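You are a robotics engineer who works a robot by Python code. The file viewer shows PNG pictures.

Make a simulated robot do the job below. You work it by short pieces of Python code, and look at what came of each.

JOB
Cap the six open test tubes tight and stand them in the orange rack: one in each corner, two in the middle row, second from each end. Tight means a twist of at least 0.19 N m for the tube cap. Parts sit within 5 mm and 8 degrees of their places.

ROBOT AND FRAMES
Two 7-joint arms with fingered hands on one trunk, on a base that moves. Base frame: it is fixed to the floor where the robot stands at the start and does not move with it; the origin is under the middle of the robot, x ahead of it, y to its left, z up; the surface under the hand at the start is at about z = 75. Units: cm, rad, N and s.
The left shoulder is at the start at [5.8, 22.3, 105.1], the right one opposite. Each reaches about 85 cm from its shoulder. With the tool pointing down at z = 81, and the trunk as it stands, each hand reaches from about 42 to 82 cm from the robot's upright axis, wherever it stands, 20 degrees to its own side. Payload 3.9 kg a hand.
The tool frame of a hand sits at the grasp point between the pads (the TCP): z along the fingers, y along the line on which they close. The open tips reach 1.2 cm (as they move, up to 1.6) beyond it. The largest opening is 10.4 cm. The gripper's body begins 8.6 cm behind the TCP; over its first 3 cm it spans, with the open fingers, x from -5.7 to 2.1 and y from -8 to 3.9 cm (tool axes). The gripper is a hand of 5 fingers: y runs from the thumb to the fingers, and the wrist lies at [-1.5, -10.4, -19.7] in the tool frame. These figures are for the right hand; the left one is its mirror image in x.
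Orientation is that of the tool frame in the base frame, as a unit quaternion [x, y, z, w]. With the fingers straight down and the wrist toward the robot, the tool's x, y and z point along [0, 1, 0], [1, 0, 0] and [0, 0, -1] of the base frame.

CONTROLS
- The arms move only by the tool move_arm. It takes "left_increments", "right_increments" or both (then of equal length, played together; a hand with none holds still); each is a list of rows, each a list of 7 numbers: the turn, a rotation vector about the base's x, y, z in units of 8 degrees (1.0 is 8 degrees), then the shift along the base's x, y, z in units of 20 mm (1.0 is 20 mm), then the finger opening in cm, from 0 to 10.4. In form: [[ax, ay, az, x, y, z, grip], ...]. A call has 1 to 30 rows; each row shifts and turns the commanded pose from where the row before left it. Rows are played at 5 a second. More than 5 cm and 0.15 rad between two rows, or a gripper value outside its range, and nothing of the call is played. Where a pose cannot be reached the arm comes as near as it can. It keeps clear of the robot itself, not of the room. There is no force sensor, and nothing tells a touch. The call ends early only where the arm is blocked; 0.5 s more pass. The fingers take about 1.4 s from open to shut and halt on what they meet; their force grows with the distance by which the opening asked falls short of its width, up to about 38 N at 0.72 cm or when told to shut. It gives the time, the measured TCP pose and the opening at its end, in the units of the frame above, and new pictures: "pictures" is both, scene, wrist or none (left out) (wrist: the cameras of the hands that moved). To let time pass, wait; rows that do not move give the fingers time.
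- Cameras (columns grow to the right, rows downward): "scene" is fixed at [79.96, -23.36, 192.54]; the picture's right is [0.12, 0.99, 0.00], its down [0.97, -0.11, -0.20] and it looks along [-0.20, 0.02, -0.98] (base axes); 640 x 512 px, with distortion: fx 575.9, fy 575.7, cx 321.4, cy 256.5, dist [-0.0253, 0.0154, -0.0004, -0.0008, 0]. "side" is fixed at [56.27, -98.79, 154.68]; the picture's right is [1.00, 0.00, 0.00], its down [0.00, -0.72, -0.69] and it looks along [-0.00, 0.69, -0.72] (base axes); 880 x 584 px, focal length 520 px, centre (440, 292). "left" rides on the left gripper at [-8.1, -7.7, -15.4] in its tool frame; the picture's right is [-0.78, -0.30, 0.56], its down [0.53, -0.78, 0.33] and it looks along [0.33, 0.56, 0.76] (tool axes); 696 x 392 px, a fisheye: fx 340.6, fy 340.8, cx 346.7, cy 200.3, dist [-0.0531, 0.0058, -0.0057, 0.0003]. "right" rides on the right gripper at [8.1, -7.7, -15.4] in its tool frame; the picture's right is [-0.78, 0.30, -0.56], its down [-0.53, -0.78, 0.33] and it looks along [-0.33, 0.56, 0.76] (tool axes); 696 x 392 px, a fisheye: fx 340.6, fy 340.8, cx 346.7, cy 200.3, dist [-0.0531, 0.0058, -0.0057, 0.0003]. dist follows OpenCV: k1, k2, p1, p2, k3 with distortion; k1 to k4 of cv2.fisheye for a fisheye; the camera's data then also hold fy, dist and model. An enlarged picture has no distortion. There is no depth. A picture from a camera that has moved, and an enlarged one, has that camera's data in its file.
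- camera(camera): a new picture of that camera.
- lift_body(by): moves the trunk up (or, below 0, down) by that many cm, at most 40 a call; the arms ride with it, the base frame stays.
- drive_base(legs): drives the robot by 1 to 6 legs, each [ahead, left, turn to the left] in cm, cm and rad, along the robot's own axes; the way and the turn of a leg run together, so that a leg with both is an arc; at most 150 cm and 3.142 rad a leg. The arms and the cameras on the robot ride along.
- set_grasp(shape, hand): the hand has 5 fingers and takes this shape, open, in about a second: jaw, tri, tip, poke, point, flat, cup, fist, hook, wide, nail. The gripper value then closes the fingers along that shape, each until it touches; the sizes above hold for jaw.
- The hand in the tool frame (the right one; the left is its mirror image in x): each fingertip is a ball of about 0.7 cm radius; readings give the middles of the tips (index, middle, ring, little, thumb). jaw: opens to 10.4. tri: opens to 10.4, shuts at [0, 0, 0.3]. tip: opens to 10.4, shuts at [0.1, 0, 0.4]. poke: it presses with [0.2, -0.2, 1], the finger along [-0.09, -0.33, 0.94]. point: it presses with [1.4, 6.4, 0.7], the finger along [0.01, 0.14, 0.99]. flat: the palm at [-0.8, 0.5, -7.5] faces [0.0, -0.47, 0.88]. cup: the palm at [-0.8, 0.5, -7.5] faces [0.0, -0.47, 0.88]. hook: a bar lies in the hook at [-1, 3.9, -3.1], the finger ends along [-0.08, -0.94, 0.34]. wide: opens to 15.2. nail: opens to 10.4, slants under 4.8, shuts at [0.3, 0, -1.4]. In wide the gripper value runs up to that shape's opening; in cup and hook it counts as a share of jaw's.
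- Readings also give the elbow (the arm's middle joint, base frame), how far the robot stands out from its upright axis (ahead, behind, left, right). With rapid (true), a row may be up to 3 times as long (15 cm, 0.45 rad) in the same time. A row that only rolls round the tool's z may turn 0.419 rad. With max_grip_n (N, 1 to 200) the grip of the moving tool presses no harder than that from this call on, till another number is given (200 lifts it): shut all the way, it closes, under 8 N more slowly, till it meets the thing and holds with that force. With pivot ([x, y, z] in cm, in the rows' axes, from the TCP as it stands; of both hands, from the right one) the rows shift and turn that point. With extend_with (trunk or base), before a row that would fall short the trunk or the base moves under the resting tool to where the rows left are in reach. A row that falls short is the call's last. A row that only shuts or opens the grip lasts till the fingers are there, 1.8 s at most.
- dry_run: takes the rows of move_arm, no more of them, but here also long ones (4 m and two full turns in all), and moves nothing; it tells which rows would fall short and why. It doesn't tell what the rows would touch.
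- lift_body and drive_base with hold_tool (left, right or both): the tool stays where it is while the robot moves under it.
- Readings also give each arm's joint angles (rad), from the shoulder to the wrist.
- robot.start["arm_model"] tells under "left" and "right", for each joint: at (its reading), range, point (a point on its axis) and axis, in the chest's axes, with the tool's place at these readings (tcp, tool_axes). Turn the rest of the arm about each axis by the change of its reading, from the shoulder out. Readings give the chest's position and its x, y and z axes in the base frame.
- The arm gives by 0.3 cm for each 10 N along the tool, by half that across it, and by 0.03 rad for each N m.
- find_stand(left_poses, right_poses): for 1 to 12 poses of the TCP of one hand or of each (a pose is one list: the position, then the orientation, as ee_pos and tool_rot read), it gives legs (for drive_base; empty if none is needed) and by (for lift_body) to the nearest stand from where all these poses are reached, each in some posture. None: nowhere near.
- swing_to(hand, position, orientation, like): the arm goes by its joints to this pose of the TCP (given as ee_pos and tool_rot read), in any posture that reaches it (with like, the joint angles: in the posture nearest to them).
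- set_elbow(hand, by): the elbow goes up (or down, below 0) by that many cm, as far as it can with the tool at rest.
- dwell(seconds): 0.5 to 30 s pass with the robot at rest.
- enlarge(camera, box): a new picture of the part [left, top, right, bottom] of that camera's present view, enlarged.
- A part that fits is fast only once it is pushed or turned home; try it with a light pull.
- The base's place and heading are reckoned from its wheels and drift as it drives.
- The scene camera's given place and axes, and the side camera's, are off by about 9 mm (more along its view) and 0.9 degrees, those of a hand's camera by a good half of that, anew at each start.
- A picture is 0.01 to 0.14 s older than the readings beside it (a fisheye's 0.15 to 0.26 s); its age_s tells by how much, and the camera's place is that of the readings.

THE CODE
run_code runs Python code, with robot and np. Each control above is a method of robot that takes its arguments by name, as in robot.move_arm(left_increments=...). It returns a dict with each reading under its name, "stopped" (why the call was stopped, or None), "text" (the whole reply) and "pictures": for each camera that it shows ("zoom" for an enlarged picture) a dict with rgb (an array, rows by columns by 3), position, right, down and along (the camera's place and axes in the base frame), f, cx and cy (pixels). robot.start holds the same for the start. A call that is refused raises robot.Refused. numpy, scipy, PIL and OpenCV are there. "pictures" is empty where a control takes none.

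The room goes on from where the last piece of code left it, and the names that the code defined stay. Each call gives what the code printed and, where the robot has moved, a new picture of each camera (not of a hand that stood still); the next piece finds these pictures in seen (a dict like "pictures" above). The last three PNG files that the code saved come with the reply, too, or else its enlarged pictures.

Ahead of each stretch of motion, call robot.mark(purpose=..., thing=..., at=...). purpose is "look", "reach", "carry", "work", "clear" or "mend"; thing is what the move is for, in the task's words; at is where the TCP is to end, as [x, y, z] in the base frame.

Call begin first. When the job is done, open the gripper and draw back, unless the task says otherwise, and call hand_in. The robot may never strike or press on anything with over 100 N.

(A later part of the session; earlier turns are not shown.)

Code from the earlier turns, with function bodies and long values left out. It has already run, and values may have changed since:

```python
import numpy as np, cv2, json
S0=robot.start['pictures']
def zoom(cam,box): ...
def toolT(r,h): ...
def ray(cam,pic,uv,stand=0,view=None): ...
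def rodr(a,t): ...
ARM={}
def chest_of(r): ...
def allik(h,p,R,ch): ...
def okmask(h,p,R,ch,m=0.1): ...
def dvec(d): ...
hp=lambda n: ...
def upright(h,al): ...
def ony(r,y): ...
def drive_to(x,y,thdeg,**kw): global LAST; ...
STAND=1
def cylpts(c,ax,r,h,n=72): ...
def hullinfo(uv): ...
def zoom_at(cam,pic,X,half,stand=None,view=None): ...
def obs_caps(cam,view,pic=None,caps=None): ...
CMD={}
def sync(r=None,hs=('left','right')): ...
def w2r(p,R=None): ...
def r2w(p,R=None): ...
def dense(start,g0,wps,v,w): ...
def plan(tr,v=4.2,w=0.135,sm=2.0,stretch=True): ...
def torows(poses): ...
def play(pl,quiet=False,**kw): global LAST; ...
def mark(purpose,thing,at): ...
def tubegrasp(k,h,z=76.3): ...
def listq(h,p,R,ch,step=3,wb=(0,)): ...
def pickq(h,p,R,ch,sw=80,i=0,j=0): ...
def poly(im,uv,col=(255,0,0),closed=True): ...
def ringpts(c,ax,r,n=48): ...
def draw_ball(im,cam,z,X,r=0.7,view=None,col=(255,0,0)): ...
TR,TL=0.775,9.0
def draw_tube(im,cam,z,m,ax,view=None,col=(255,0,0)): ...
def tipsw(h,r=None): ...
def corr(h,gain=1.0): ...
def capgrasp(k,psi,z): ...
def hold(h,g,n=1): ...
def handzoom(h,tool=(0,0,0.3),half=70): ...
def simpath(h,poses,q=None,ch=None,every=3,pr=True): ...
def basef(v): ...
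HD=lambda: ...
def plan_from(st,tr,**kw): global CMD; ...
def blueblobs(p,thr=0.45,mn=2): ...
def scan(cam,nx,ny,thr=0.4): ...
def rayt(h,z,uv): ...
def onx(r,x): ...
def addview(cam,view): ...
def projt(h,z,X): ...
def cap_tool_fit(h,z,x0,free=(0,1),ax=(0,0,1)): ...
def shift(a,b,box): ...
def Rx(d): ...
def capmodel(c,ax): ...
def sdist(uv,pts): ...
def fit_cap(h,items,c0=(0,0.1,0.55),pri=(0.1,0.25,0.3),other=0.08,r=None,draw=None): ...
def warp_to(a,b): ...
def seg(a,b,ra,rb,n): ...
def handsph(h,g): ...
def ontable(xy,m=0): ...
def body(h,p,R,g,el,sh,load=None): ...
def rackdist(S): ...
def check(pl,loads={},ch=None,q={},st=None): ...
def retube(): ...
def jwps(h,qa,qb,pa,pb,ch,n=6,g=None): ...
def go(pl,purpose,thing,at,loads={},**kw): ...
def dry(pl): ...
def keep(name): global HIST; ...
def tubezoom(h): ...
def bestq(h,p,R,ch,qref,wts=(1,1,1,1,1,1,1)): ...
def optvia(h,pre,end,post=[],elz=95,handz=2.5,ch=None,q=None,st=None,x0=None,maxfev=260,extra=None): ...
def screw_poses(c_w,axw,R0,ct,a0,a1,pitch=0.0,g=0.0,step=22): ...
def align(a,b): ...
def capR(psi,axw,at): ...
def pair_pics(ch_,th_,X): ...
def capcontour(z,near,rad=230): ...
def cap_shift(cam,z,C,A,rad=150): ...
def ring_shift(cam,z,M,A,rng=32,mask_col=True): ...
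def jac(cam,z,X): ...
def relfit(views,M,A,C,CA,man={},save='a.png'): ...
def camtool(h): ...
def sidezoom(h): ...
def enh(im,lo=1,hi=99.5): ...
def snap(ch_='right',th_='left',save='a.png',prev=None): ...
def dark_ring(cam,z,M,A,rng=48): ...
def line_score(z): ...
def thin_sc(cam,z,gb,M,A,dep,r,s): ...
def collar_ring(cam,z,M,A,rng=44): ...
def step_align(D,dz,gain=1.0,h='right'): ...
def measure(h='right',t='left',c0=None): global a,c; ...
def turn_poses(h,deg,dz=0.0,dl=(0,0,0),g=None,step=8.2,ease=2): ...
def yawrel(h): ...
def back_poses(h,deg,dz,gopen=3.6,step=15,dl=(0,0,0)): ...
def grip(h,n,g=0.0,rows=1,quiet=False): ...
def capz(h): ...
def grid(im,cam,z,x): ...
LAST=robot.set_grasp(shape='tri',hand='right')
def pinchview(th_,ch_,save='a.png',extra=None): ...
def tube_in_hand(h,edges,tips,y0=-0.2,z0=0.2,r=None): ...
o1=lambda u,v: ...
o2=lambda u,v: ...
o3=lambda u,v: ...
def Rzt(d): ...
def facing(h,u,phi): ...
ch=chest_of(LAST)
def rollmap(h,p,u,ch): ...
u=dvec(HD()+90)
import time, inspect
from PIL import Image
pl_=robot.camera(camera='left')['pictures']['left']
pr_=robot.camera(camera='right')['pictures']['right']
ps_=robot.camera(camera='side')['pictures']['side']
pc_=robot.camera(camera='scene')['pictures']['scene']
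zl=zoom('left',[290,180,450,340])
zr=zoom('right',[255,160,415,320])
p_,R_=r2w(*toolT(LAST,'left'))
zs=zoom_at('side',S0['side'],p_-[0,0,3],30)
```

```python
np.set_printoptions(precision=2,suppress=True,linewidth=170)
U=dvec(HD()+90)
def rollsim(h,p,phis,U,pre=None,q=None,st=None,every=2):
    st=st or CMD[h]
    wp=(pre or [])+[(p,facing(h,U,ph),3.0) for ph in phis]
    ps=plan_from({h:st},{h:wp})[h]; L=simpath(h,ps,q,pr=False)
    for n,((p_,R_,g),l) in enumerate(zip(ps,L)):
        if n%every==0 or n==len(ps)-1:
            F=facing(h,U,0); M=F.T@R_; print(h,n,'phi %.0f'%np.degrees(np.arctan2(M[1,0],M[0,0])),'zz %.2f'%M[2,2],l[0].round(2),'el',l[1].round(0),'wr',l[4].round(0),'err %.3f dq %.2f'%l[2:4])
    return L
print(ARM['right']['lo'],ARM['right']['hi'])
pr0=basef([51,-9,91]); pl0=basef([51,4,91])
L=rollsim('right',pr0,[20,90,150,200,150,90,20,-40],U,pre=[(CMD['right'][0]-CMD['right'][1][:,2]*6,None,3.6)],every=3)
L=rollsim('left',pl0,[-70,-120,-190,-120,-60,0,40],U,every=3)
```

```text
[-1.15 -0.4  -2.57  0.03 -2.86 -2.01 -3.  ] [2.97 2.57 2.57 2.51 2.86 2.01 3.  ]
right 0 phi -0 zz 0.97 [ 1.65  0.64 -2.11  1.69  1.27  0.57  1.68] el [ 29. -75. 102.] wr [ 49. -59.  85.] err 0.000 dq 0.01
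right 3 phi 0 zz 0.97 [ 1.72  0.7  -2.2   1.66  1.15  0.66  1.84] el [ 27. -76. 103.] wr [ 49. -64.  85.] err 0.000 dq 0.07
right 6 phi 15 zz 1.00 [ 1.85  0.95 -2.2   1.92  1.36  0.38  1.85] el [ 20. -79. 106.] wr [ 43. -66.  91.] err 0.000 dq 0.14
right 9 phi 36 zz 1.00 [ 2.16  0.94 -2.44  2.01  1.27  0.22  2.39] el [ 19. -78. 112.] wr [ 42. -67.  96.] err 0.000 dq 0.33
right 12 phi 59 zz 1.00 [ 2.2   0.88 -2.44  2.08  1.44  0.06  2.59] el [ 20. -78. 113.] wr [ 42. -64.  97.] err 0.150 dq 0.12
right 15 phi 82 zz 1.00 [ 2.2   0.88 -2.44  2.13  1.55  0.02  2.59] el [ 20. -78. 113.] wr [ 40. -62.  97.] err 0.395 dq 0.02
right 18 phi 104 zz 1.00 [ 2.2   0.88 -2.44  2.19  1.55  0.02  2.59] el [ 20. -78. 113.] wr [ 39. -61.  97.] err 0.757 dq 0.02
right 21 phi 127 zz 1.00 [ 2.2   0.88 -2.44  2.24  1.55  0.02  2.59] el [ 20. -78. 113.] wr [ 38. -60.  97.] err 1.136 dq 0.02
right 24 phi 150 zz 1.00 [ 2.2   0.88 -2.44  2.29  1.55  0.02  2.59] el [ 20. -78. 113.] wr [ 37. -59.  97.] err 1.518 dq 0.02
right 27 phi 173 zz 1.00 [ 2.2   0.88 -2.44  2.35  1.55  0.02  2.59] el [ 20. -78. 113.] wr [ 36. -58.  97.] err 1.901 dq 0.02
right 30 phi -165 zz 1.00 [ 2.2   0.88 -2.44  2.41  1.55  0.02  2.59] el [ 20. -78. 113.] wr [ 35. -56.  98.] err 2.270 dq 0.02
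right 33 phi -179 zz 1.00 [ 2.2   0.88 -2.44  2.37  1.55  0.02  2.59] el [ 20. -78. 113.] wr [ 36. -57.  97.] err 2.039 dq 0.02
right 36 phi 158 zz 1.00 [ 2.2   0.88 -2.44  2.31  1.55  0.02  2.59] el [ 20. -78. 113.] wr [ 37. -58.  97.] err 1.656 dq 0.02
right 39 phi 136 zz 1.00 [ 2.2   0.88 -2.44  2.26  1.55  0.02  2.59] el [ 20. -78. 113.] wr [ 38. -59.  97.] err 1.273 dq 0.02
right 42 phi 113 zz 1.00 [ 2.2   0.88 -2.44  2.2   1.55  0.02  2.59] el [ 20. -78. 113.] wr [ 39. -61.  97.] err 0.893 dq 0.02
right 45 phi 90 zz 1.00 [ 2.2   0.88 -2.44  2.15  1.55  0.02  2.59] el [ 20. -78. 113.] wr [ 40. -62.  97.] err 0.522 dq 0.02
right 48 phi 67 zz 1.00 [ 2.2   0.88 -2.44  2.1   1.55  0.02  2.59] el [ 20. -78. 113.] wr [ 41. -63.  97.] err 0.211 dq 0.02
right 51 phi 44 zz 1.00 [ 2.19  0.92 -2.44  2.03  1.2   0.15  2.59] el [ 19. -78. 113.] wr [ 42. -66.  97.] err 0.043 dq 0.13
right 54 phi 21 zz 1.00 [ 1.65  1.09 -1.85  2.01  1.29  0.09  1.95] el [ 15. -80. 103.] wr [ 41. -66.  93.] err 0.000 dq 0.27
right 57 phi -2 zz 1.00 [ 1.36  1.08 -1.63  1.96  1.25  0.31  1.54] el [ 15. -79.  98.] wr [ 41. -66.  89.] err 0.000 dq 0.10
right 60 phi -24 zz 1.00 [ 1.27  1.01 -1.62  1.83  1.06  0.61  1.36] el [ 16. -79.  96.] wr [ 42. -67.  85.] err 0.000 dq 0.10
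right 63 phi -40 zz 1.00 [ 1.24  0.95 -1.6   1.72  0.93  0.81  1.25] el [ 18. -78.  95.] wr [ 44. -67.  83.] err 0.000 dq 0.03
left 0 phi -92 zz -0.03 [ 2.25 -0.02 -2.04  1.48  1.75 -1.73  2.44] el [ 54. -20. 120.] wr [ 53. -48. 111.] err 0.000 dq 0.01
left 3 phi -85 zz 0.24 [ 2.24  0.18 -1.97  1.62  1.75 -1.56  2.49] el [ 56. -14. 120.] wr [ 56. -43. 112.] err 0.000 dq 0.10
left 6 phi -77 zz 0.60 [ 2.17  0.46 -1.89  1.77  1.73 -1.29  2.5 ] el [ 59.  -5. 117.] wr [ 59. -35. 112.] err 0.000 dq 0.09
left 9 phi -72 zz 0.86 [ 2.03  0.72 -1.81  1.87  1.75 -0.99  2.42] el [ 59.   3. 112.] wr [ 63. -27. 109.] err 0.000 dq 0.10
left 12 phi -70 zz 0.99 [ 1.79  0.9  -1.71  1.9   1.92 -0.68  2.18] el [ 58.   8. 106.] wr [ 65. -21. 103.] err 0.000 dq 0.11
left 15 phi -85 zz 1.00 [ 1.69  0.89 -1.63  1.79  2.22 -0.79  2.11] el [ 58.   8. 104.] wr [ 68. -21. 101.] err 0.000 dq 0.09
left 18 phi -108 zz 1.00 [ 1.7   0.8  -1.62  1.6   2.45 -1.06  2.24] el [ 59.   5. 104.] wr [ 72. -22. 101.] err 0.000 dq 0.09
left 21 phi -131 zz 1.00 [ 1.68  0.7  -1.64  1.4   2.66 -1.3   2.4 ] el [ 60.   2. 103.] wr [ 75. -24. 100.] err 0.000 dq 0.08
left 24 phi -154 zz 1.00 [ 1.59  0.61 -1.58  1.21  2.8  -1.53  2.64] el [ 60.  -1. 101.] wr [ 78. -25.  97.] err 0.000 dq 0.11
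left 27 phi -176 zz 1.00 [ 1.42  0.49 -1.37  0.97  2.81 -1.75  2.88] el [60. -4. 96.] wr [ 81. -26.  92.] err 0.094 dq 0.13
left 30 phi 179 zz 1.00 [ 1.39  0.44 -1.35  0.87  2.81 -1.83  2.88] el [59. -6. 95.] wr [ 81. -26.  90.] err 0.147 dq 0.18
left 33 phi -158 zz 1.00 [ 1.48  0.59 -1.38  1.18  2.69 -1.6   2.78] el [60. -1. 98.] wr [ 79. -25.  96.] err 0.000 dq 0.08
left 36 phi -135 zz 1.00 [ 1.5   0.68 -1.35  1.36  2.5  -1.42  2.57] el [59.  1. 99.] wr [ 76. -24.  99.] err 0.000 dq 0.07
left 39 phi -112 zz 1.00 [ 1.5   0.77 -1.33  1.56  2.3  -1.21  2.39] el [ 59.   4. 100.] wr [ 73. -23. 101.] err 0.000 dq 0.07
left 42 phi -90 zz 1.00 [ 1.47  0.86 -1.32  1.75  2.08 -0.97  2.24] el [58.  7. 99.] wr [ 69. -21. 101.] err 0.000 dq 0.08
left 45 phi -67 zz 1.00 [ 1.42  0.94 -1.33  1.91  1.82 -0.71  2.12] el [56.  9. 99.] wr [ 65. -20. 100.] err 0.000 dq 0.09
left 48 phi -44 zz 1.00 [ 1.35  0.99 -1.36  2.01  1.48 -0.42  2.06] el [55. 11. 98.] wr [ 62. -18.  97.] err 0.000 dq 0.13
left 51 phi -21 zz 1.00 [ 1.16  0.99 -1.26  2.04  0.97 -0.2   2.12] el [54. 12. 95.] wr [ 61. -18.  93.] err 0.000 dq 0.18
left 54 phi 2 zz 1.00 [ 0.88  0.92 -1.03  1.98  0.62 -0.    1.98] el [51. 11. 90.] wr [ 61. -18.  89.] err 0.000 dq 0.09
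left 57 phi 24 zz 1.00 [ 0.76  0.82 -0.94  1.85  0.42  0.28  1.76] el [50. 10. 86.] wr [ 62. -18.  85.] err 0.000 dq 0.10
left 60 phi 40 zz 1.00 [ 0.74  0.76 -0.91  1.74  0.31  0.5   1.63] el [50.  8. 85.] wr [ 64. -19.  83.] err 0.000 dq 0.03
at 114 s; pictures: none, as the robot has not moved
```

```python
for al in (105,115):
    U=dvec(HD()+al); c0=basef([51,4,92]); print('al',al)
    L=rollsim('right',c0-U*7,[-50,0,25],U,pre=[(CMD['right'][0]-CMD['right'][1][:,2]*6,None,3.6)],every=3)
    L=rollsim('left',c0,[-70,-120,-160,-120,-60,0,70],U,every=4)
```

```text
al 105
right 0 phi 0 zz 1.00 [ 1.65  0.64 -2.11  1.69  1.27  0.57  1.68] el [ 29. -75. 102.] wr [ 49. -59.  85.] err 0.000 dq 0.01
right 3 phi -0 zz 1.00 [ 1.71  0.7  -2.2   1.65  1.15  0.67  1.83] el [ 27. -76. 103.] wr [ 49. -64.  85.] err 0.000 dq 0.07
right 6 phi -18 zz 1.00 [ 1.64  0.7  -2.12  1.56  1.08  0.85  1.65] el [ 27. -76. 101.] wr [ 50. -65.  84.] err 0.000 dq 0.09
right 9 phi -41 zz 1.00 [ 1.57  0.65 -2.03  1.42  0.99  1.08  1.42] el [ 29. -74.  99.] wr [ 52. -66.  83.] err 0.000 dq 0.08
right 12 phi -36 zz 1.00 [ 1.61  0.67 -2.04  1.49  1.02  1.    1.48] el [ 28. -75. 101.] wr [ 52. -65.  85.] err 0.000 dq 0.09
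right 15 phi -13 zz 1.00 [ 1.75  0.74 -2.13  1.65  1.11  0.74  1.74] el [ 26. -76. 104.] wr [ 49. -65.  88.] err 0.000 dq 0.10
right 18 phi 10 zz 1.00 [ 1.95  0.73 -2.29  1.74  1.12  0.55  2.14] el [ 26. -76. 109.] wr [ 49. -65.  92.] err 0.000 dq 0.15
right 21 phi 25 zz 1.00 [ 2.12  0.65 -2.46  1.76  1.06  0.52  2.51] el [ 27. -75. 114.] wr [ 49. -65.  95.] err 0.000 dq 0.05
left 0 phi -92 zz -0.03 [ 2.25 -0.02 -2.04  1.48  1.75 -1.73  2.44] el [ 54. -20. 120.] wr [ 53. -48. 111.] err 0.000 dq 0.01
left 4 phi -79 zz 0.35 [ 2.24  0.26 -1.95  1.7   1.73 -1.48  2.59] el [ 57. -11. 120.] wr [ 56. -40. 113.] err 0.000 dq 0.09
left 8 phi -70 zz 0.77 [ 2.15  0.62 -1.88  1.93  1.63 -1.08  2.73] el [ 59.   0. 115.] wr [ 59. -30. 111.] err 0.000 dq 0.11
left 12 phi -69 zz 0.99 [ 1.94  0.91 -1.84  2.07  1.47 -0.6   2.83] el [ 57.   8. 109.] wr [ 60. -21. 104.] err 0.000 dq 0.13
left 16 phi -91 zz 1.00 [ 1.8   0.94 -1.73  1.96  2.   -0.6   2.61] el [ 57.   9. 106.] wr [ 64. -20. 102.] err 0.000 dq 0.17
left 20 phi -122 zz 1.00 [ 1.7   0.87 -1.62  1.73  2.47 -0.9   2.6 ] el [ 58.   7. 104.] wr [ 69. -21. 102.] err 0.000 dq 0.10
left 24 phi -152 zz 1.00 [ 1.61  0.79 -1.59  1.51  2.8  -1.15  2.75] el [ 59.   5. 102.] wr [ 74. -21.  98.] err 0.000 dq 0.08
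left 28 phi -137 zz 1.00 [ 1.62  0.83 -1.55  1.62  2.6  -1.05  2.68] el [ 58.   6. 102.] wr [ 72. -21. 100.] err 0.000 dq 0.08
left 32 phi -106 zz 1.00 [ 1.71  0.91 -1.61  1.85  2.23 -0.77  2.6 ] el [ 58.   8. 104.] wr [ 67. -21. 102.] err 0.000 dq 0.11
left 36 phi -76 zz 1.00 [ 1.82  0.96 -1.78  2.06  1.59 -0.48  2.77] el [ 57.  10. 106.] wr [ 61. -20. 102.] err 0.000 dq 0.21
left 40 phi -45 zz 1.00 [ 1.34  0.99 -1.35  2.2   0.71 -0.59  2.94] el [55. 11. 98.] wr [ 57. -19.  98.] err 0.000 dq 0.19
left 44 phi -15 zz 1.00 [ 1.02  0.95 -1.17  2.21 -0.02 -0.53  2.94] el [53. 11. 92.] wr [ 55. -19.  93.] err 0.000 dq 0.18
left 48 phi 16 zz 1.00 [ 0.64  0.8  -0.85  2.09 -0.77 -0.28  2.95] el [48. 10. 84.] wr [ 56. -19.  88.] err 0.000 dq 0.19
left 52 phi 47 zz 1.00 [ 0.3   0.22 -0.19  1.89 -1.09  0.51  2.45] el [36. -2. 73.] wr [ 59. -20.  83.] err 0.000 dq 0.21
left 56 phi 70 zz 1.00 [ 0.37  0.08 -0.06  1.71 -0.97  0.9   1.97] el [37. -7. 73.] wr [ 63. -20.  82.] err 0.000 dq 0.04
al 115
right 0 phi 0 zz 0.99 [ 1.65  0.64 -2.11  1.69  1.27  0.57  1.68] el [ 29. -75. 102.] wr [ 49. -59.  85.] err 0.000 dq 0.01
right 3 phi -0 zz 0.99 [ 1.71  0.69 -2.2   1.65  1.15  0.67  1.84] el [ 27. -76. 103.] wr [ 49. -64.  85.] err 0.000 dq 0.07
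right 6 phi -18 zz 0.99 [ 1.65  0.65 -2.15  1.48  1.02  0.93  1.75] el [ 29. -75. 102.] wr [ 51. -66.  84.] err 0.000 dq 0.10
right 9 phi -41 zz 1.00 [ 1.58  0.54 -2.06  1.22  0.91  1.23  1.62] el [ 31. -72.  99.] wr [ 56. -67.  83.] err 0.000 dq 0.10
right 12 phi -36 zz 1.00 [ 1.63  0.54 -2.09  1.25  0.9   1.19  1.72] el [ 31. -73. 101.] wr [ 56. -67.  85.] err 0.000 dq 0.09
right 15 phi -13 zz 1.00 [ 1.79  0.6  -2.22  1.42  0.93  0.95  2.01] el [ 30. -74. 105.] wr [ 54. -67.  88.] err 0.000 dq 0.11
right 18 phi 10 zz 1.00 [ 1.98  0.58 -2.4   1.52  0.92  0.8   2.41] el [ 30. -74. 110.] wr [ 53. -67.  92.] err 0.000 dq 0.14
right 21 phi 25 zz 1.00 [ 2.1   0.53 -2.51  1.53  0.84  0.76  2.75] el [ 30. -72. 114.] wr [ 54. -67.  95.] err 0.000 dq 0.04
left 0 phi -92 zz -0.03 [ 2.25 -0.02 -2.04  1.48  1.75 -1.73  2.44] el [ 54. -20. 120.] wr [ 53. -48. 111.] err 0.000 dq 0.01
left 4 phi -76 zz 0.35 [ 2.25  0.25 -1.96  1.71  1.72 -1.48  2.65] el [ 57. -11. 120.] wr [ 55. -41. 113.] err 0.000 dq 0.09
left 8 phi -67 zz 0.76 [ 2.18  0.6  -1.91  1.98  1.55 -1.09  2.91] el [ 58.  -1. 116.] wr [ 57. -30. 111.] err 0.000 dq 0.10
left 12 phi -68 zz 0.98 [ 1.17  0.78 -0.92  2.16  1.08 -1.2   2.95] el [56.  6. 93.] wr [ 57. -22. 104.] err 0.000 dq 0.20
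left 16 phi -90 zz 1.00 [ 0.83  0.57 -0.47  2.09  1.22 -1.36  2.95] el [52.  2. 84.] wr [ 60. -20. 102.] err 0.000 dq 0.13
left 20 phi -121 zz 1.00 [ 0.74  0.19 -0.08  1.82  1.34 -1.76  2.95] el [48. -8. 79.] wr [ 67. -20.  99.] err 0.101 dq 0.09
left 24 phi -152 zz 1.00 [ 0.77  0.19 -0.07  1.48  1.51 -1.76  2.95] el [49. -8. 80.] wr [ 74. -20.  92.] err 0.349 dq 0.07
left 28 phi -138 zz 1.00 [ 0.76  0.19 -0.07  1.6   1.52 -1.76  2.95] el [48. -8. 79.] wr [ 72. -20.  95.] err 0.210 dq 0.06
left 32 phi -107 zz 1.00 [ 0.74  0.17 -0.1   1.98  1.17 -1.81  2.95] el [48. -9. 79.] wr [ 63. -20. 102.] err 0.000 dq 0.11
left 36 phi -76 zz 1.00 [ 0.66  0.26 -0.23  2.17  0.89 -1.61  2.64] el [47. -5. 78.] wr [ 58. -20. 102.] err 0.000 dq 0.08
left 40 phi -46 zz 1.00 [ 0.54  0.34 -0.35  2.29  0.56 -1.3   2.34] el [44. -2. 77.] wr [ 53. -21.  98.] err 0.000 dq 0.09
left 44 phi -15 zz 1.00 [ 0.4   0.41 -0.44  2.29  0.23 -0.86  2.07] el [41.  2. 76.] wr [ 51. -21.  93.] err 0.000 dq 0.12
left 48 phi 16 zz 1.00 [ 0.31  0.44 -0.46  2.17 -0.07 -0.36  1.87] el [39.  4. 76.] wr [ 52. -21.  88.] err 0.000 dq 0.13
left 52 phi 47 zz 1.00 [ 0.29  0.39 -0.4   1.98 -0.32  0.15  1.66] el [38.  2. 75.] wr [ 56. -20.  83.] err 0.000 dq 0.13
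left 56 phi 70 zz 1.00 [ 0.34  0.34 -0.34  1.83 -0.44  0.52  1.47] el [39.  1. 75.] wr [ 60. -20.  82.] err 0.000 dq 0.03
at 114 s; pictures: none, as the robot has not moved
```

```python
def rollrange(h,p,U,ph0,sgn,q,ch=None,elz=88,step=8):
    """from posture q at phi0 roll on in direction sgn until trouble"""
    A=ARM[h]; ph=ph0; qs=np.array(q)
    for n in range(40):
        l=simpath(h,[(p,facing(h,U,ph+sgn*step),0)],qs,ch,pr=False)[0]
        if l[2]>0.003 or l[3]>0.2 or np.minimum(l[0]-A['lo'],A['hi']-l[0]).min()<0.15 or l[1][2]<elz or l[4][2]<84: break
        ph+=sgn*step; qs=l[0]
    return ph,qs
def arrive(h,wp,q=None,st=None,ch=None):
    ps=plan_from({h:st or CMD[h]},{h:wp})[h]; L=simpath(h,ps,q,ch,pr=False); A=ARM[h]; Q=np.array([l[0] for l in L])
    return L[-1][0],max(l[2] for l in L),max(l[3] for l in L[1:]),np.minimum(Q-A['lo'],A['hi']-Q)[1:].min(),min(l[1][2] for l in L)
t0=time.time()
for al in (65,75,85,95):
  for x in (46,52,58):
    for y in (-2,6):
        U=dvec(HD()+al); c0=basef([x,y,91.5]); o=''
        for h,p,ph0,pre in(('left',c0,-90,[]),('right',c0-U*7,0,[(CMD['right'][0]-CMD['right'][1][:,2]*6,None,3.6)])):
            q,e,dq,mg,el=arrive(h,pre+[(p,facing(h,U,ph0),3)])
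            a,qa=rollrange(h,p,U,ph0,-1,q); b,qb=rollrange(h,p,U,a,1,qa)
            o+=' | %s e%.2f dq%.2f mg%.2f  %4d..%4d (%3d)'%(h,e,dq,mg,a,b,b-a)
        print(al,x,y,o)
print(time.time()-t0)
```

```text
65 46 -2  | left e0.00 dq0.08 mg0.29  -138.. -18 (120) | right e0.03 dq0.51 mg0.07     0..   0 (  0)
65 46 6  | left e0.00 dq0.09 mg0.29  -130..   6 (136) | right e0.00 dq0.50 mg0.09     0..   0 (  0)
65 52 -2  | left e0.00 dq0.07 mg0.29  -130.. -10 (120) | right e0.00 dq0.39 mg0.21   -32..  16 ( 48)
65 52 6  | left e0.00 dq0.09 mg0.29  -122..  -2 (120) | right e0.00 dq0.47 mg0.26   -32..   8 ( 40)
65 58 -2  | left e0.00 dq0.09 mg0.29  -106..  -2 (104) | right e0.00 dq0.34 mg0.37   -32..   8 ( 40)
65 58 6  | left e0.00 dq0.10 mg0.29  -106..   6 (112) | right e0.00 dq0.44 mg0.27   -32..   0 ( 32)
75 46 -2  | left e0.00 dq0.08 mg0.29  -138.. -26 (112) | right e0.00 dq0.40 mg0.15   -32..  -8 ( 24)
75 46 6  | left e0.00 dq0.09 mg0.29  -130.. -34 ( 96) | right e0.00 dq0.52 mg0.16   -32..   0 ( 32)
75 52 -2  | left e0.00 dq0.08 mg0.29  -138.. -18 (120) | right e0.00 dq0.34 mg0.33   -32..  16 ( 48)
75 52 6  | left e0.00 dq0.09 mg0.29  -130.. -18 (112) | right e0.00 dq0.47 mg0.35   -32..   8 ( 40)
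75 58 -2  | left e0.00 dq0.07 mg0.29  -122.. -18 (104) | right e0.00 dq0.32 mg0.37   -32..  24 ( 56)
75 58 6  | left e0.00 dq0.09 mg0.29  -122..  -2 (120) | right e0.00 dq0.40 mg0.38   -32..  16 ( 48)
85 46 -2  | left e0.00 dq0.09 mg0.29  -138.. -58 ( 80) | right e0.00 dq0.34 mg0.29   -32..  16 ( 48)
85 46 6  | left e0.00 dq0.10 mg0.29  -130..  30 (160) | right e0.00 dq0.54 mg0.28   -32..  16 ( 48)
85 52 -2  | left e0.00 dq0.08 mg0.29  -138.. -42 ( 96) | right e0.00 dq0.24 mg0.37   -32..  64 ( 96)
85 52 6  | left e0.00 dq0.09 mg0.29  -130.. -26 (104) | right e0.00 dq0.45 mg0.38   -32..  24 ( 56)
85 58 -2  | left e0.00 dq0.08 mg0.29  -146.. -18 (128) | right e0.00 dq0.15 mg0.37   -32..  16 ( 48)
85 58 6  | left e0.00 dq0.09 mg0.29  -138.. -26 (112) | right e0.00 dq0.32 mg0.38   -32..  40 ( 72)
95 46 -2  | left e0.00 dq0.11 mg0.29  -146.. -82 ( 64) | right e0.00 dq0.16 mg0.36   -32..  16 ( 48)
95 46 6  | left e0.00 dq0.09 mg0.29  -138.. -66 ( 72) | right e0.00 dq0.35 mg0.38   -32..  48 ( 80)
95 52 -2  | left e0.00 dq0.09 mg0.29  -146.. -74 ( 72) | right e0.00 dq0.10 mg0.36   -32..  16 ( 48)
95 52 6  | left e0.00 dq0.09 mg0.29  -130.. -58 ( 72) | right e0.00 dq0.24 mg0.37   -32.. 120 (152)
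95 58 -2  | left e0.00 dq0.08 mg0.29  -146.. -58 ( 88) | right e0.00 dq0.07 mg0.35   -32..  16 ( 48)
95 58 6  | left e0.00 dq0.08 mg0.29  -138.. -42 ( 96) | right e0.00 dq0.10 mg0.37   -32..  16 ( 48)
4.816338062286377
at 114 s; pictures: none, as the robot has not moved
```

```python
U=dvec(HD()+90); C0=basef([52,4,92])
p,R=CMD['right']; pre=C0-U*14
pl=plan({'right':[(p,R,3.6,3),(p-R[:,2]*7+[0,0,0.5],R,3.6),(pre,upright('right',HD()+95)@Rzt(-20),4.0)]},sm=1.5)
check(pl); 
r=go(pl,'mend','tube',pre,max_grip_n=8)
zl=zoom('left',[290,180,470,360]); p_,R_=r2w(*toolT(LAST,'left'))
zr=zoom_at('right',robot.camera(camera='right')['pictures']['right'],p_-[0,0,4],70); zs=zoom_at('side',S0['side'],p_-[0,0,4],35)
Image.fromarray(np.hstack([zl['rgb'],zr['rgb']])).save('a.png'); Image.fromarray(zs['rgb']).save('b.png')
print(LAST['left_grip_width'],LAST['left_fingertips'])
```

```text
right: arm-table 5.5 hand-table 4.4 rack 39.0(row 3) joint margin 0.36(j3) maxdq 0.14 ikerr 0.000 end q [ 1.7   0.95 -2.11  1.76  1.16  0.78  1.52] elbow [ 20. -79. 103.]
left-right clearance [1.7 1.7 1.7 1.9 2.1 3.6 5.3 6.1 6.7 6.9]
rows 9 | every row is in reach
right t=117.5 pos [ 58.35 -53.33  91.95] err [ 0.08 -0.13 -0.05] rot err [ 0.  0. -0.] grip 4.00
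1.54 [[-0.87, 1.23, 0.46], [0.87, 1.17, 0.43], [2.55, -0.4, -6.64], [3.76, -0.6, -7.12], [0.01, -1.59, 0.19]]
at 118 s; pictures: scene, right, side, a.png, b.png
```

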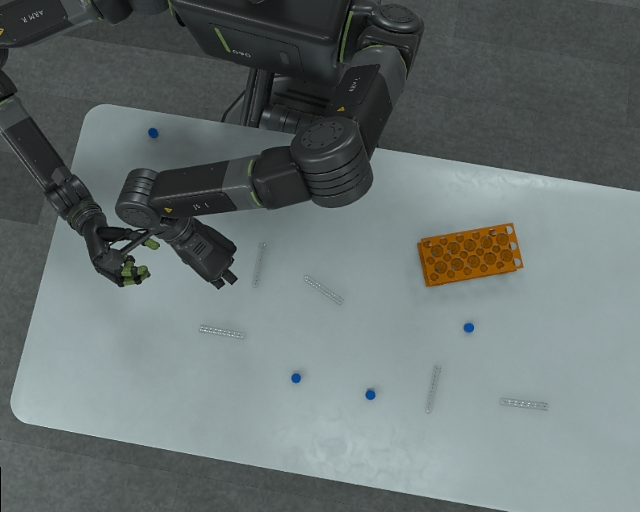

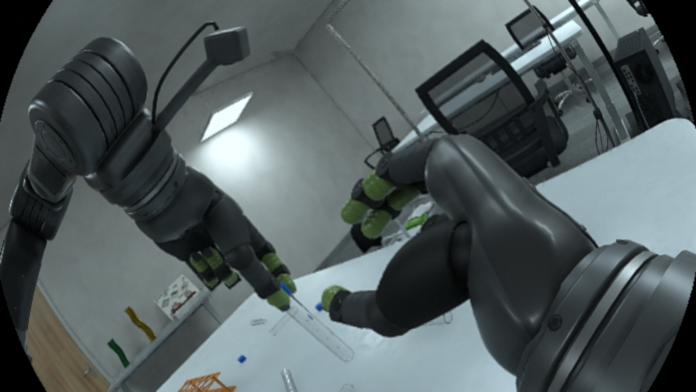

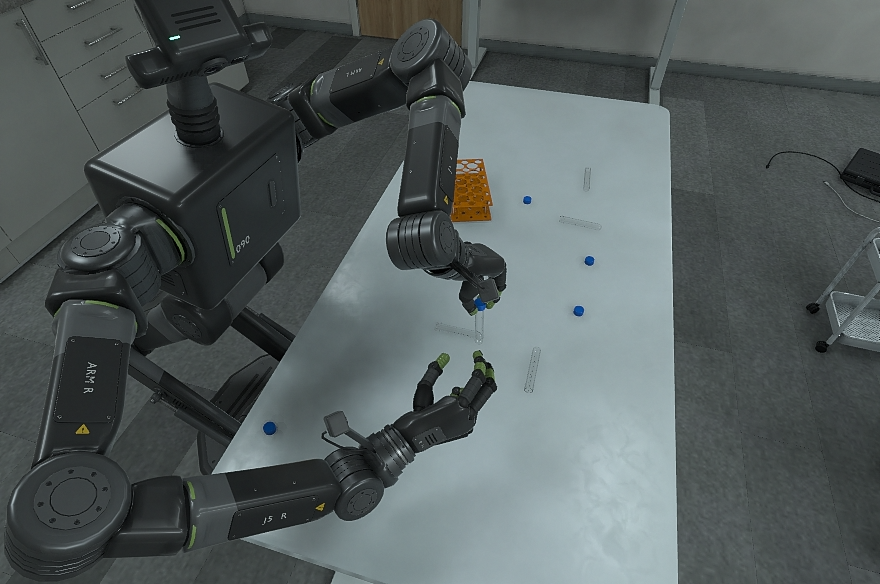

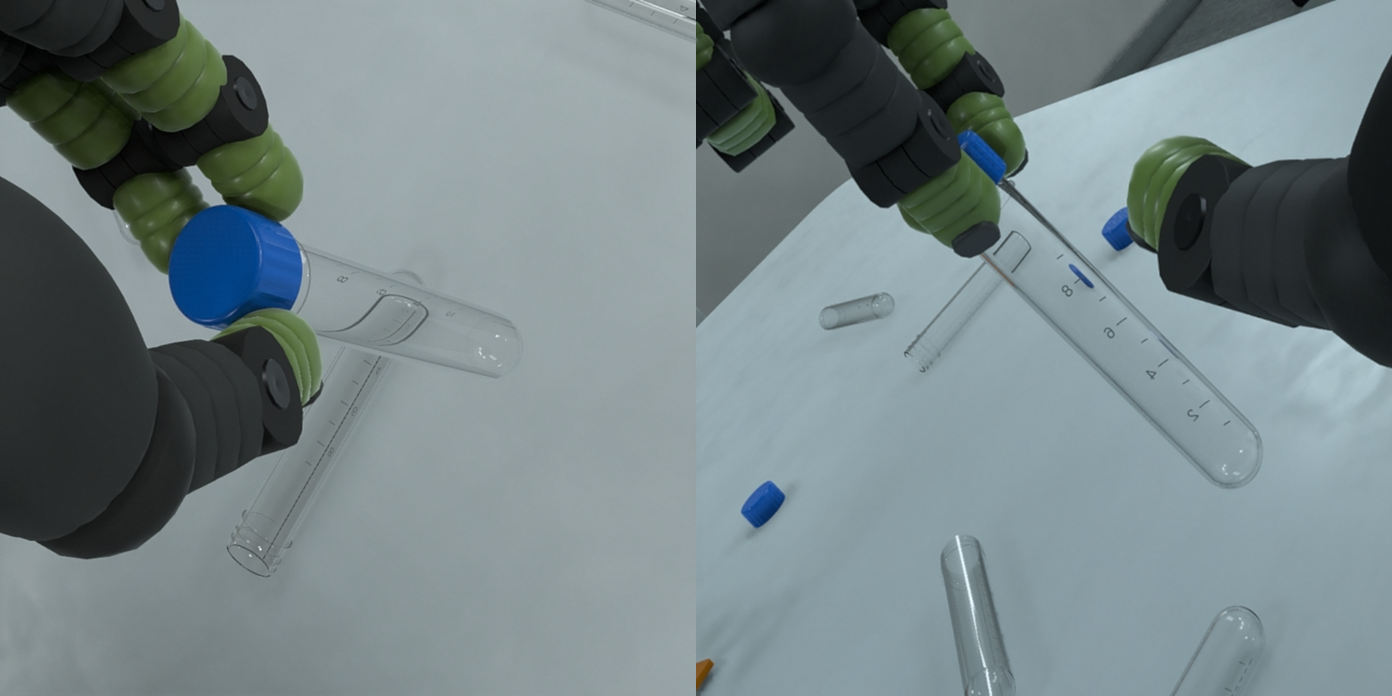

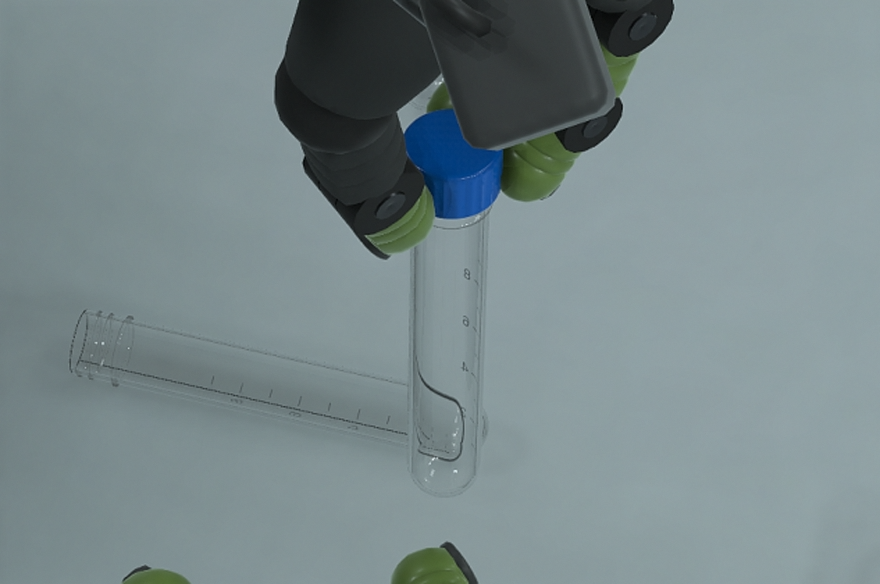

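```python
def triw(items):
    Aa=np.zeros((3,3));b=np.zeros(3);rs=[]
    for cam,z,uv in items:
        o,d=ray(cam,z,uv,STAND); rs.append((o,d)); M=np.eye(3)-np.outer(d,d); Aa+=M; b+=M@o
    X=np.linalg.solve(Aa,b); print('tri',X,'resid',[round(float(np.linalg.norm(np.cross(X-o,d))),2) for o,d in rs]); return X
B=triw([('left',zl,(492,347)),('right',zr,(531,452)),('side',zs,(443,464))])
p_,R_=r2w(*toolT(LAST,'left'))
c,a,ims=fit_cap('left',[('left',zl),('side',zs)],c0=(-0.12,0.07,0.08))
Bt=R_.T@(B-p_); print('bottom in tool',Bt,'len',np.linalg.norm(Bt-c),'dir',(Bt-c)/np.linalg.norm(Bt-c))
o,d=rayt('left',zl,(492,347)); 
for t in (26,27,28,29): X=o+d*t; print(t,X,np.linalg.norm(X-c))
```

```text
tri [ 62.14 -41.95  81.95] resid [0.14, 0.08, 0.06]
cap centre [-0.07  0.1   0.13] +- [0.03 0.03 0.06] tilt deg (x,y) [5.2 2.2] +- [1.2 1.5] shifts [ 0.   -0.   -0.23 -0.05] cost 192.2
bottom in tool [-0.73 -0.38  8.99] len 8.90206195458987 dir [-0.07 -0.05  1.  ]
26 [-1.01 -0.44  8.65] 8.587497524250287
27 [-0.75 -0.16  9.57] 9.469796492641674
28 [-0.48  0.12 10.5 ] 10.373474706919193
29 [-0.22  0.4  11.42] 11.293401143062967
at 118 s; pictures: none, as the robot has not moved
```

```python
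CT=np.array([-0.05,0.08,0.13]); BT=np.array([-0.85,-0.33,9.1])
Rl=facing('left',U,-140); pl_end=C0-Rl@CT
pl=plan({'left':[(pl_end,Rl,0)]},sm=3,w=0.125)
check(pl,loads={'left':(CT,BT)});
r=go(pl,'carry','tube',pl_end,max_grip_n=6)
def look2(X,hl=75,hr=60,hs=22,save=True):
    o={}
    for cam,h in(('left',hl),('right',hr)): o[cam]=zoom_at(cam,robot.camera(camera=cam)['pictures'][cam],X,h)
    o['scene']=zoom_at('scene',S0['scene'],X,hs*1.6); o['side']=zoom_at('side',S0['side'],X,hs*1.6)
    if save:
        Image.fromarray(np.hstack([o['left']['rgb'],o['right']['rgb']])).save('a.png'); Image.fromarray(np.hstack([o['scene']['rgb'],o['side']['rgb'][36:548]])).save('b.png')
    return o
p_,R_=r2w(*toolT(LAST,'left')); Z=look2(p_+R_@[0,0,5],90,90)
print(LAST['left_grip_width'],LAST['left_fingertips'],LAST['left_joint angles'])
```

```text
left: arm-table 20.4 hand-table 5.9 rack 16.6(row 19) joint margin 0.12(j5) maxdq 0.07 ikerr 0.000 end q [ 1.68  0.64 -1.63  1.26  2.74 -1.43  2.49] elbow [ 60.  -0. 103.]
left-right clearance [6.9 7.  7.  7.3 7.6 8.1 8.7 9.  8.3 7.5 6.6 5.8 5.1 4.4 3.9 3.7 3.7 3.3 3.1 3.1]
rows 19 | every row is in reach
left t=121.8 pos [ 63.63 -39.93  92.  ] err [-0.06  0.22 -0.09] rot err [0.01 0.01 0.  ] grip 1.58
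1.58 [[-0.87, 1.23, 0.46], [0.92, 1.18, 0.25], [2.55, -0.4, -6.64], [3.76, -0.6, -7.12], [0.01, -1.59, 0.19]] [1.592, 0.651, -1.489, 1.278, 2.637, -1.461, 2.56]
at 122 s; pictures: scene, left, side, a.png, b.png
```

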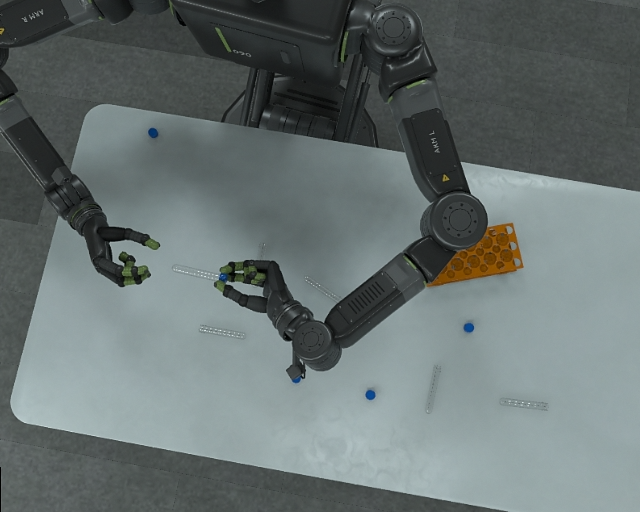

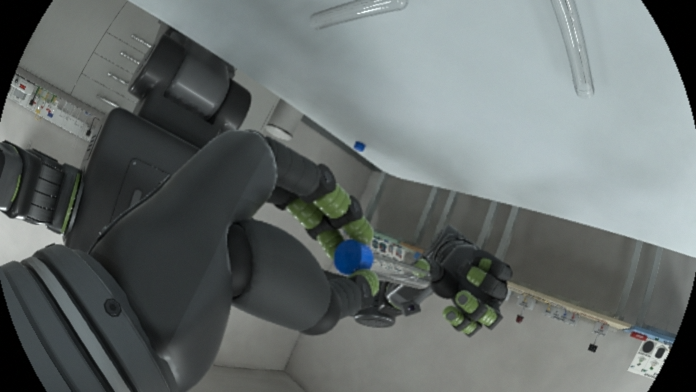

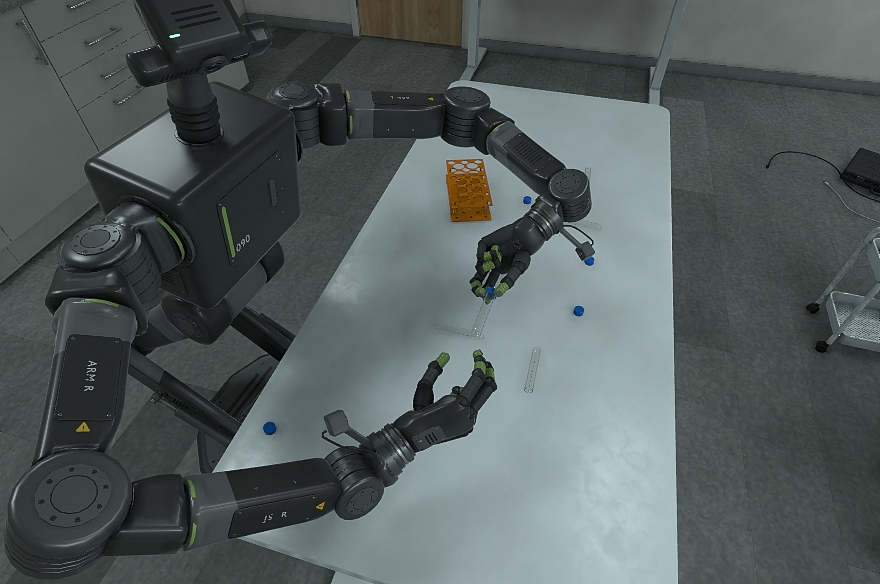

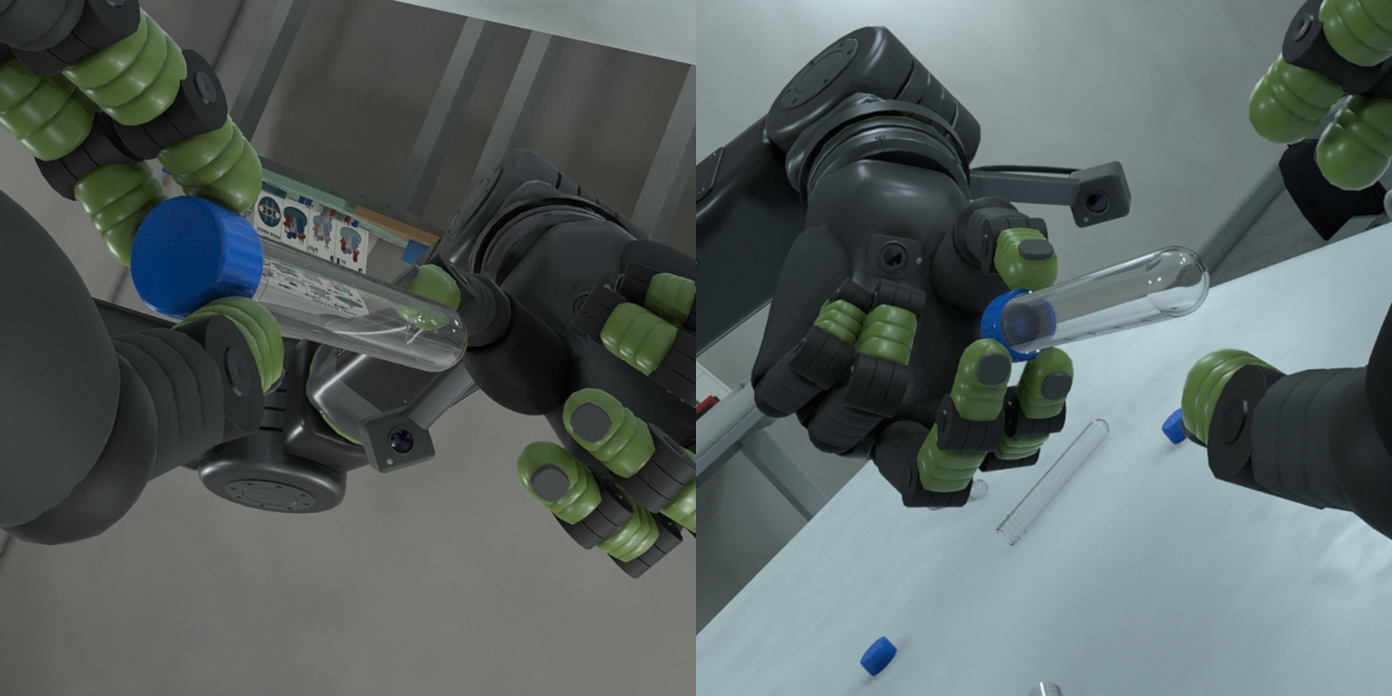

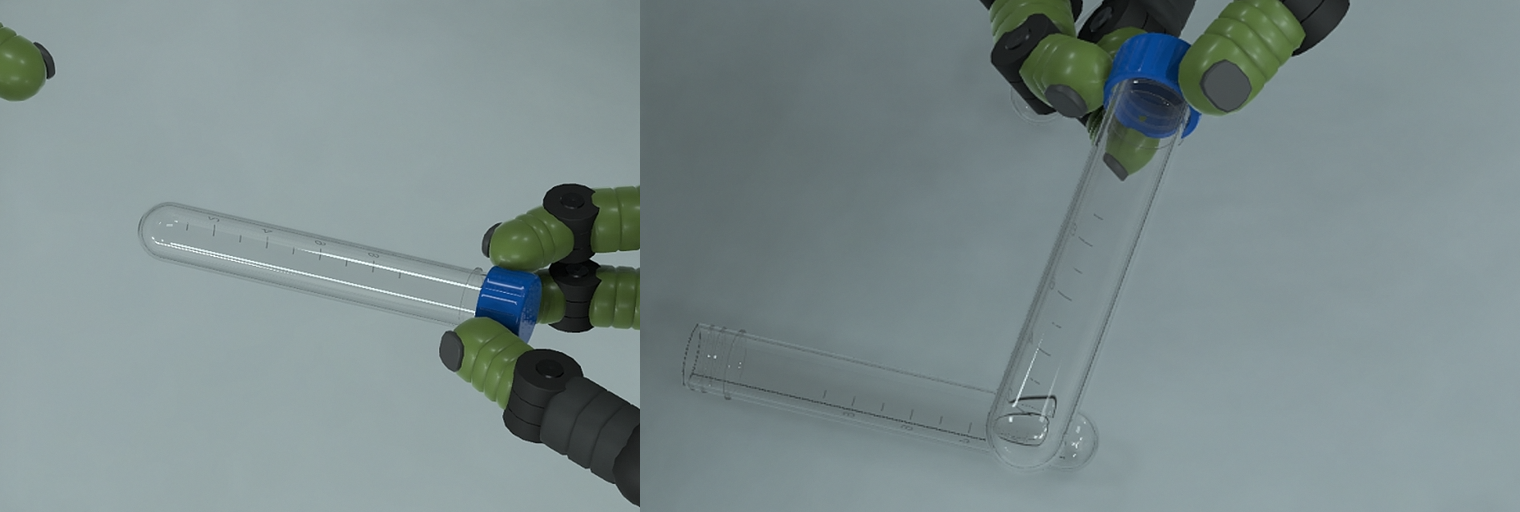

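```python
B=triw([('left',Z['left'],(437,340)),('right',Z['right'],(477,283)),('scene',Z['scene'],(166,230)),('side',Z['side'],(386,466))])
p_,R_=r2w(*toolT(LAST,'left')); print('bottom in left tool',R_.T@(B-p_))
pr_,Rr_=r2w(*toolT(LAST,'right')); print('bottom in right tool',Rr_.T@(B-pr_), 'cap in right tool',Rr_.T@(p_+R_@CT-pr_))
# hand-camera-only estimates
for h,uv in(('left',(437,340)),('right',(477,283))):
    o,d=rayt(h,Z[h],uv); pp,RR=r2w(*toolT(LAST,h)); X=RR.T@(B-pp); t=(X-o)@d; print(h,'closest on ray',o+d*t,'vs',X)
print(np.array(LAST['right_fingertips']))
im=Z['left']['rgb'].copy()
for T in np.array(LAST['right_fingertips'])[[0,1,4]]: draw_ball(im,'left',Z['left'],pr_+Rr_@T)
im2=Z['right']['rgb'].copy()
for T in np.array(LAST['left_fingertips'])[[0,1,4]]: draw_ball(im2,'right',Z['right'],p_+R_@T)
for T in np.array(LAST['right_fingertips'])[[0,1,4]]: draw_ball(im2,'right',Z['right'],pr_+Rr_@T)
draw_ball(im,'left',Z['left'],B,TR); draw_ball(im2,'right',Z['right'],B,TR)
Image.fromarray(np.hstack([im,im2])).save('a.png')
```

```text
tri [ 60.84 -48.51  91.71] resid [0.25, 0.07, 0.11, 0.11]
bottom in left tool [-0.47 -0.2   9.12]
bottom in right tool [-0.52  0.63  5.2 ] cap in right tool [-0.4   0.93 14.21]
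left closest on ray [-0.57 -0.24  9.17] vs [-0.47 -0.2   9.12]
right closest on ray [-0.47  0.56  5.26] vs [-0.52  0.63  5.2 ]
[[ 0.83  2.76  0.41]
 [-0.91  2.72  0.33]
 [-2.38 -0.75 -5.59]
 [-3.61 -0.94 -6.16]
 [-0.02 -2.85  0.35]]
at 122 s; pictures: a.png
```

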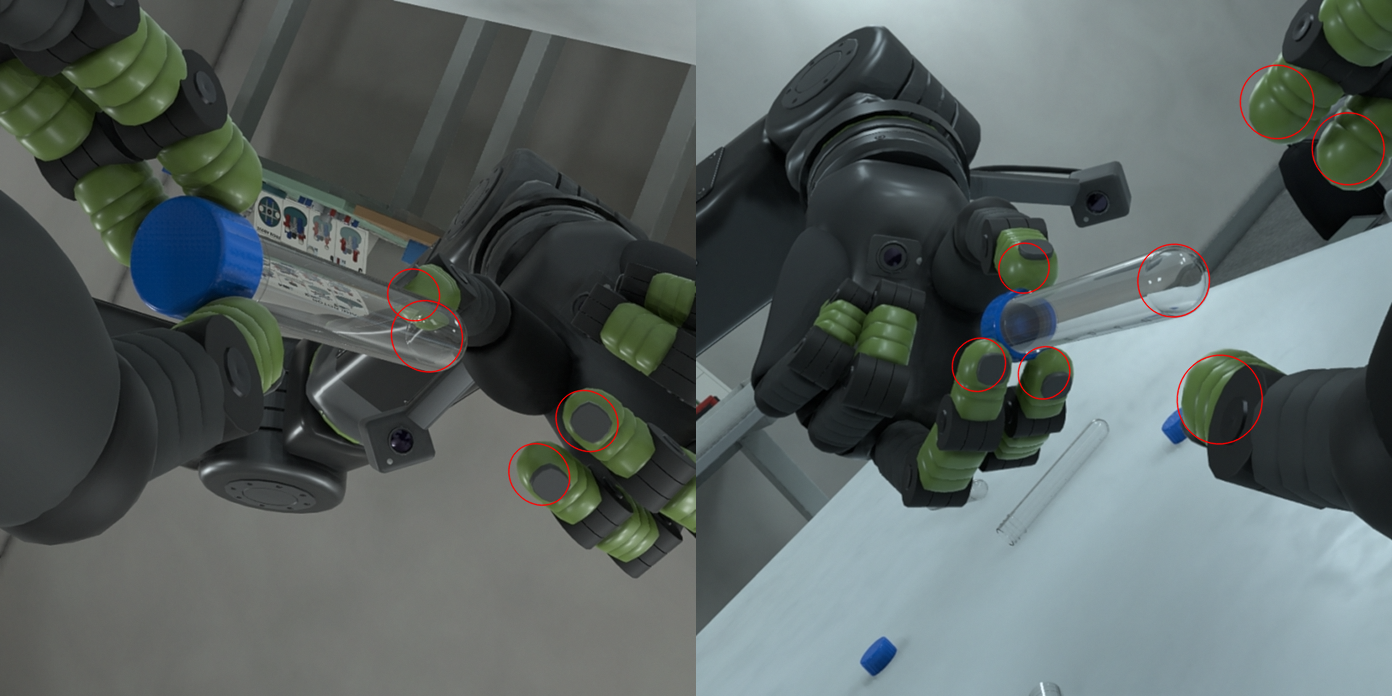

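```python
CHK=np.array([-0.05,0.1,0.35])
p_,R_=r2w(*toolT(LAST,'left')); Cw=p_+R_@CT; ax=(Cw-B)/np.linalg.norm(Cw-B); print(ax,U)
Gw=B+ax*2.2; Rr=facing('right',U,-35); pg=w2r(Gw)-Rr@CHK
pl=plan({'right':[(pg-U*4.5,Rr,3.8),(pg,Rr,3.2,3)]},sm=1.5)
check(pl); r=go(pl,'reach','tube',pg,max_grip_n=12)
Z=look2(Gw+ax*2,80,80,18)
```

```text
[0.32 0.95 0.02] [0.38 0.92 0.  ]
right: arm-table 5.0 hand-table 3.9 rack 44.9(row 7) joint margin 0.50(j3) maxdq 0.15 ikerr 0.000 end q [ 1.49  0.8  -1.9   1.74  1.3   0.82  1.04] elbow [ 24. -77.  99.]
left-right clearance [11.8 11.4 10.5  9.4  8.   6.6  5.4  4.9]
rows 7 | every row is in reach
right t=124.4 pos [ 60.87 -46.87  91.63] err [-0.21 -0.12 -0.11] rot err [ 0.  0. -0.] grip 3.24
at 124 s; pictures: scene, right, side, a.png, b.png
```

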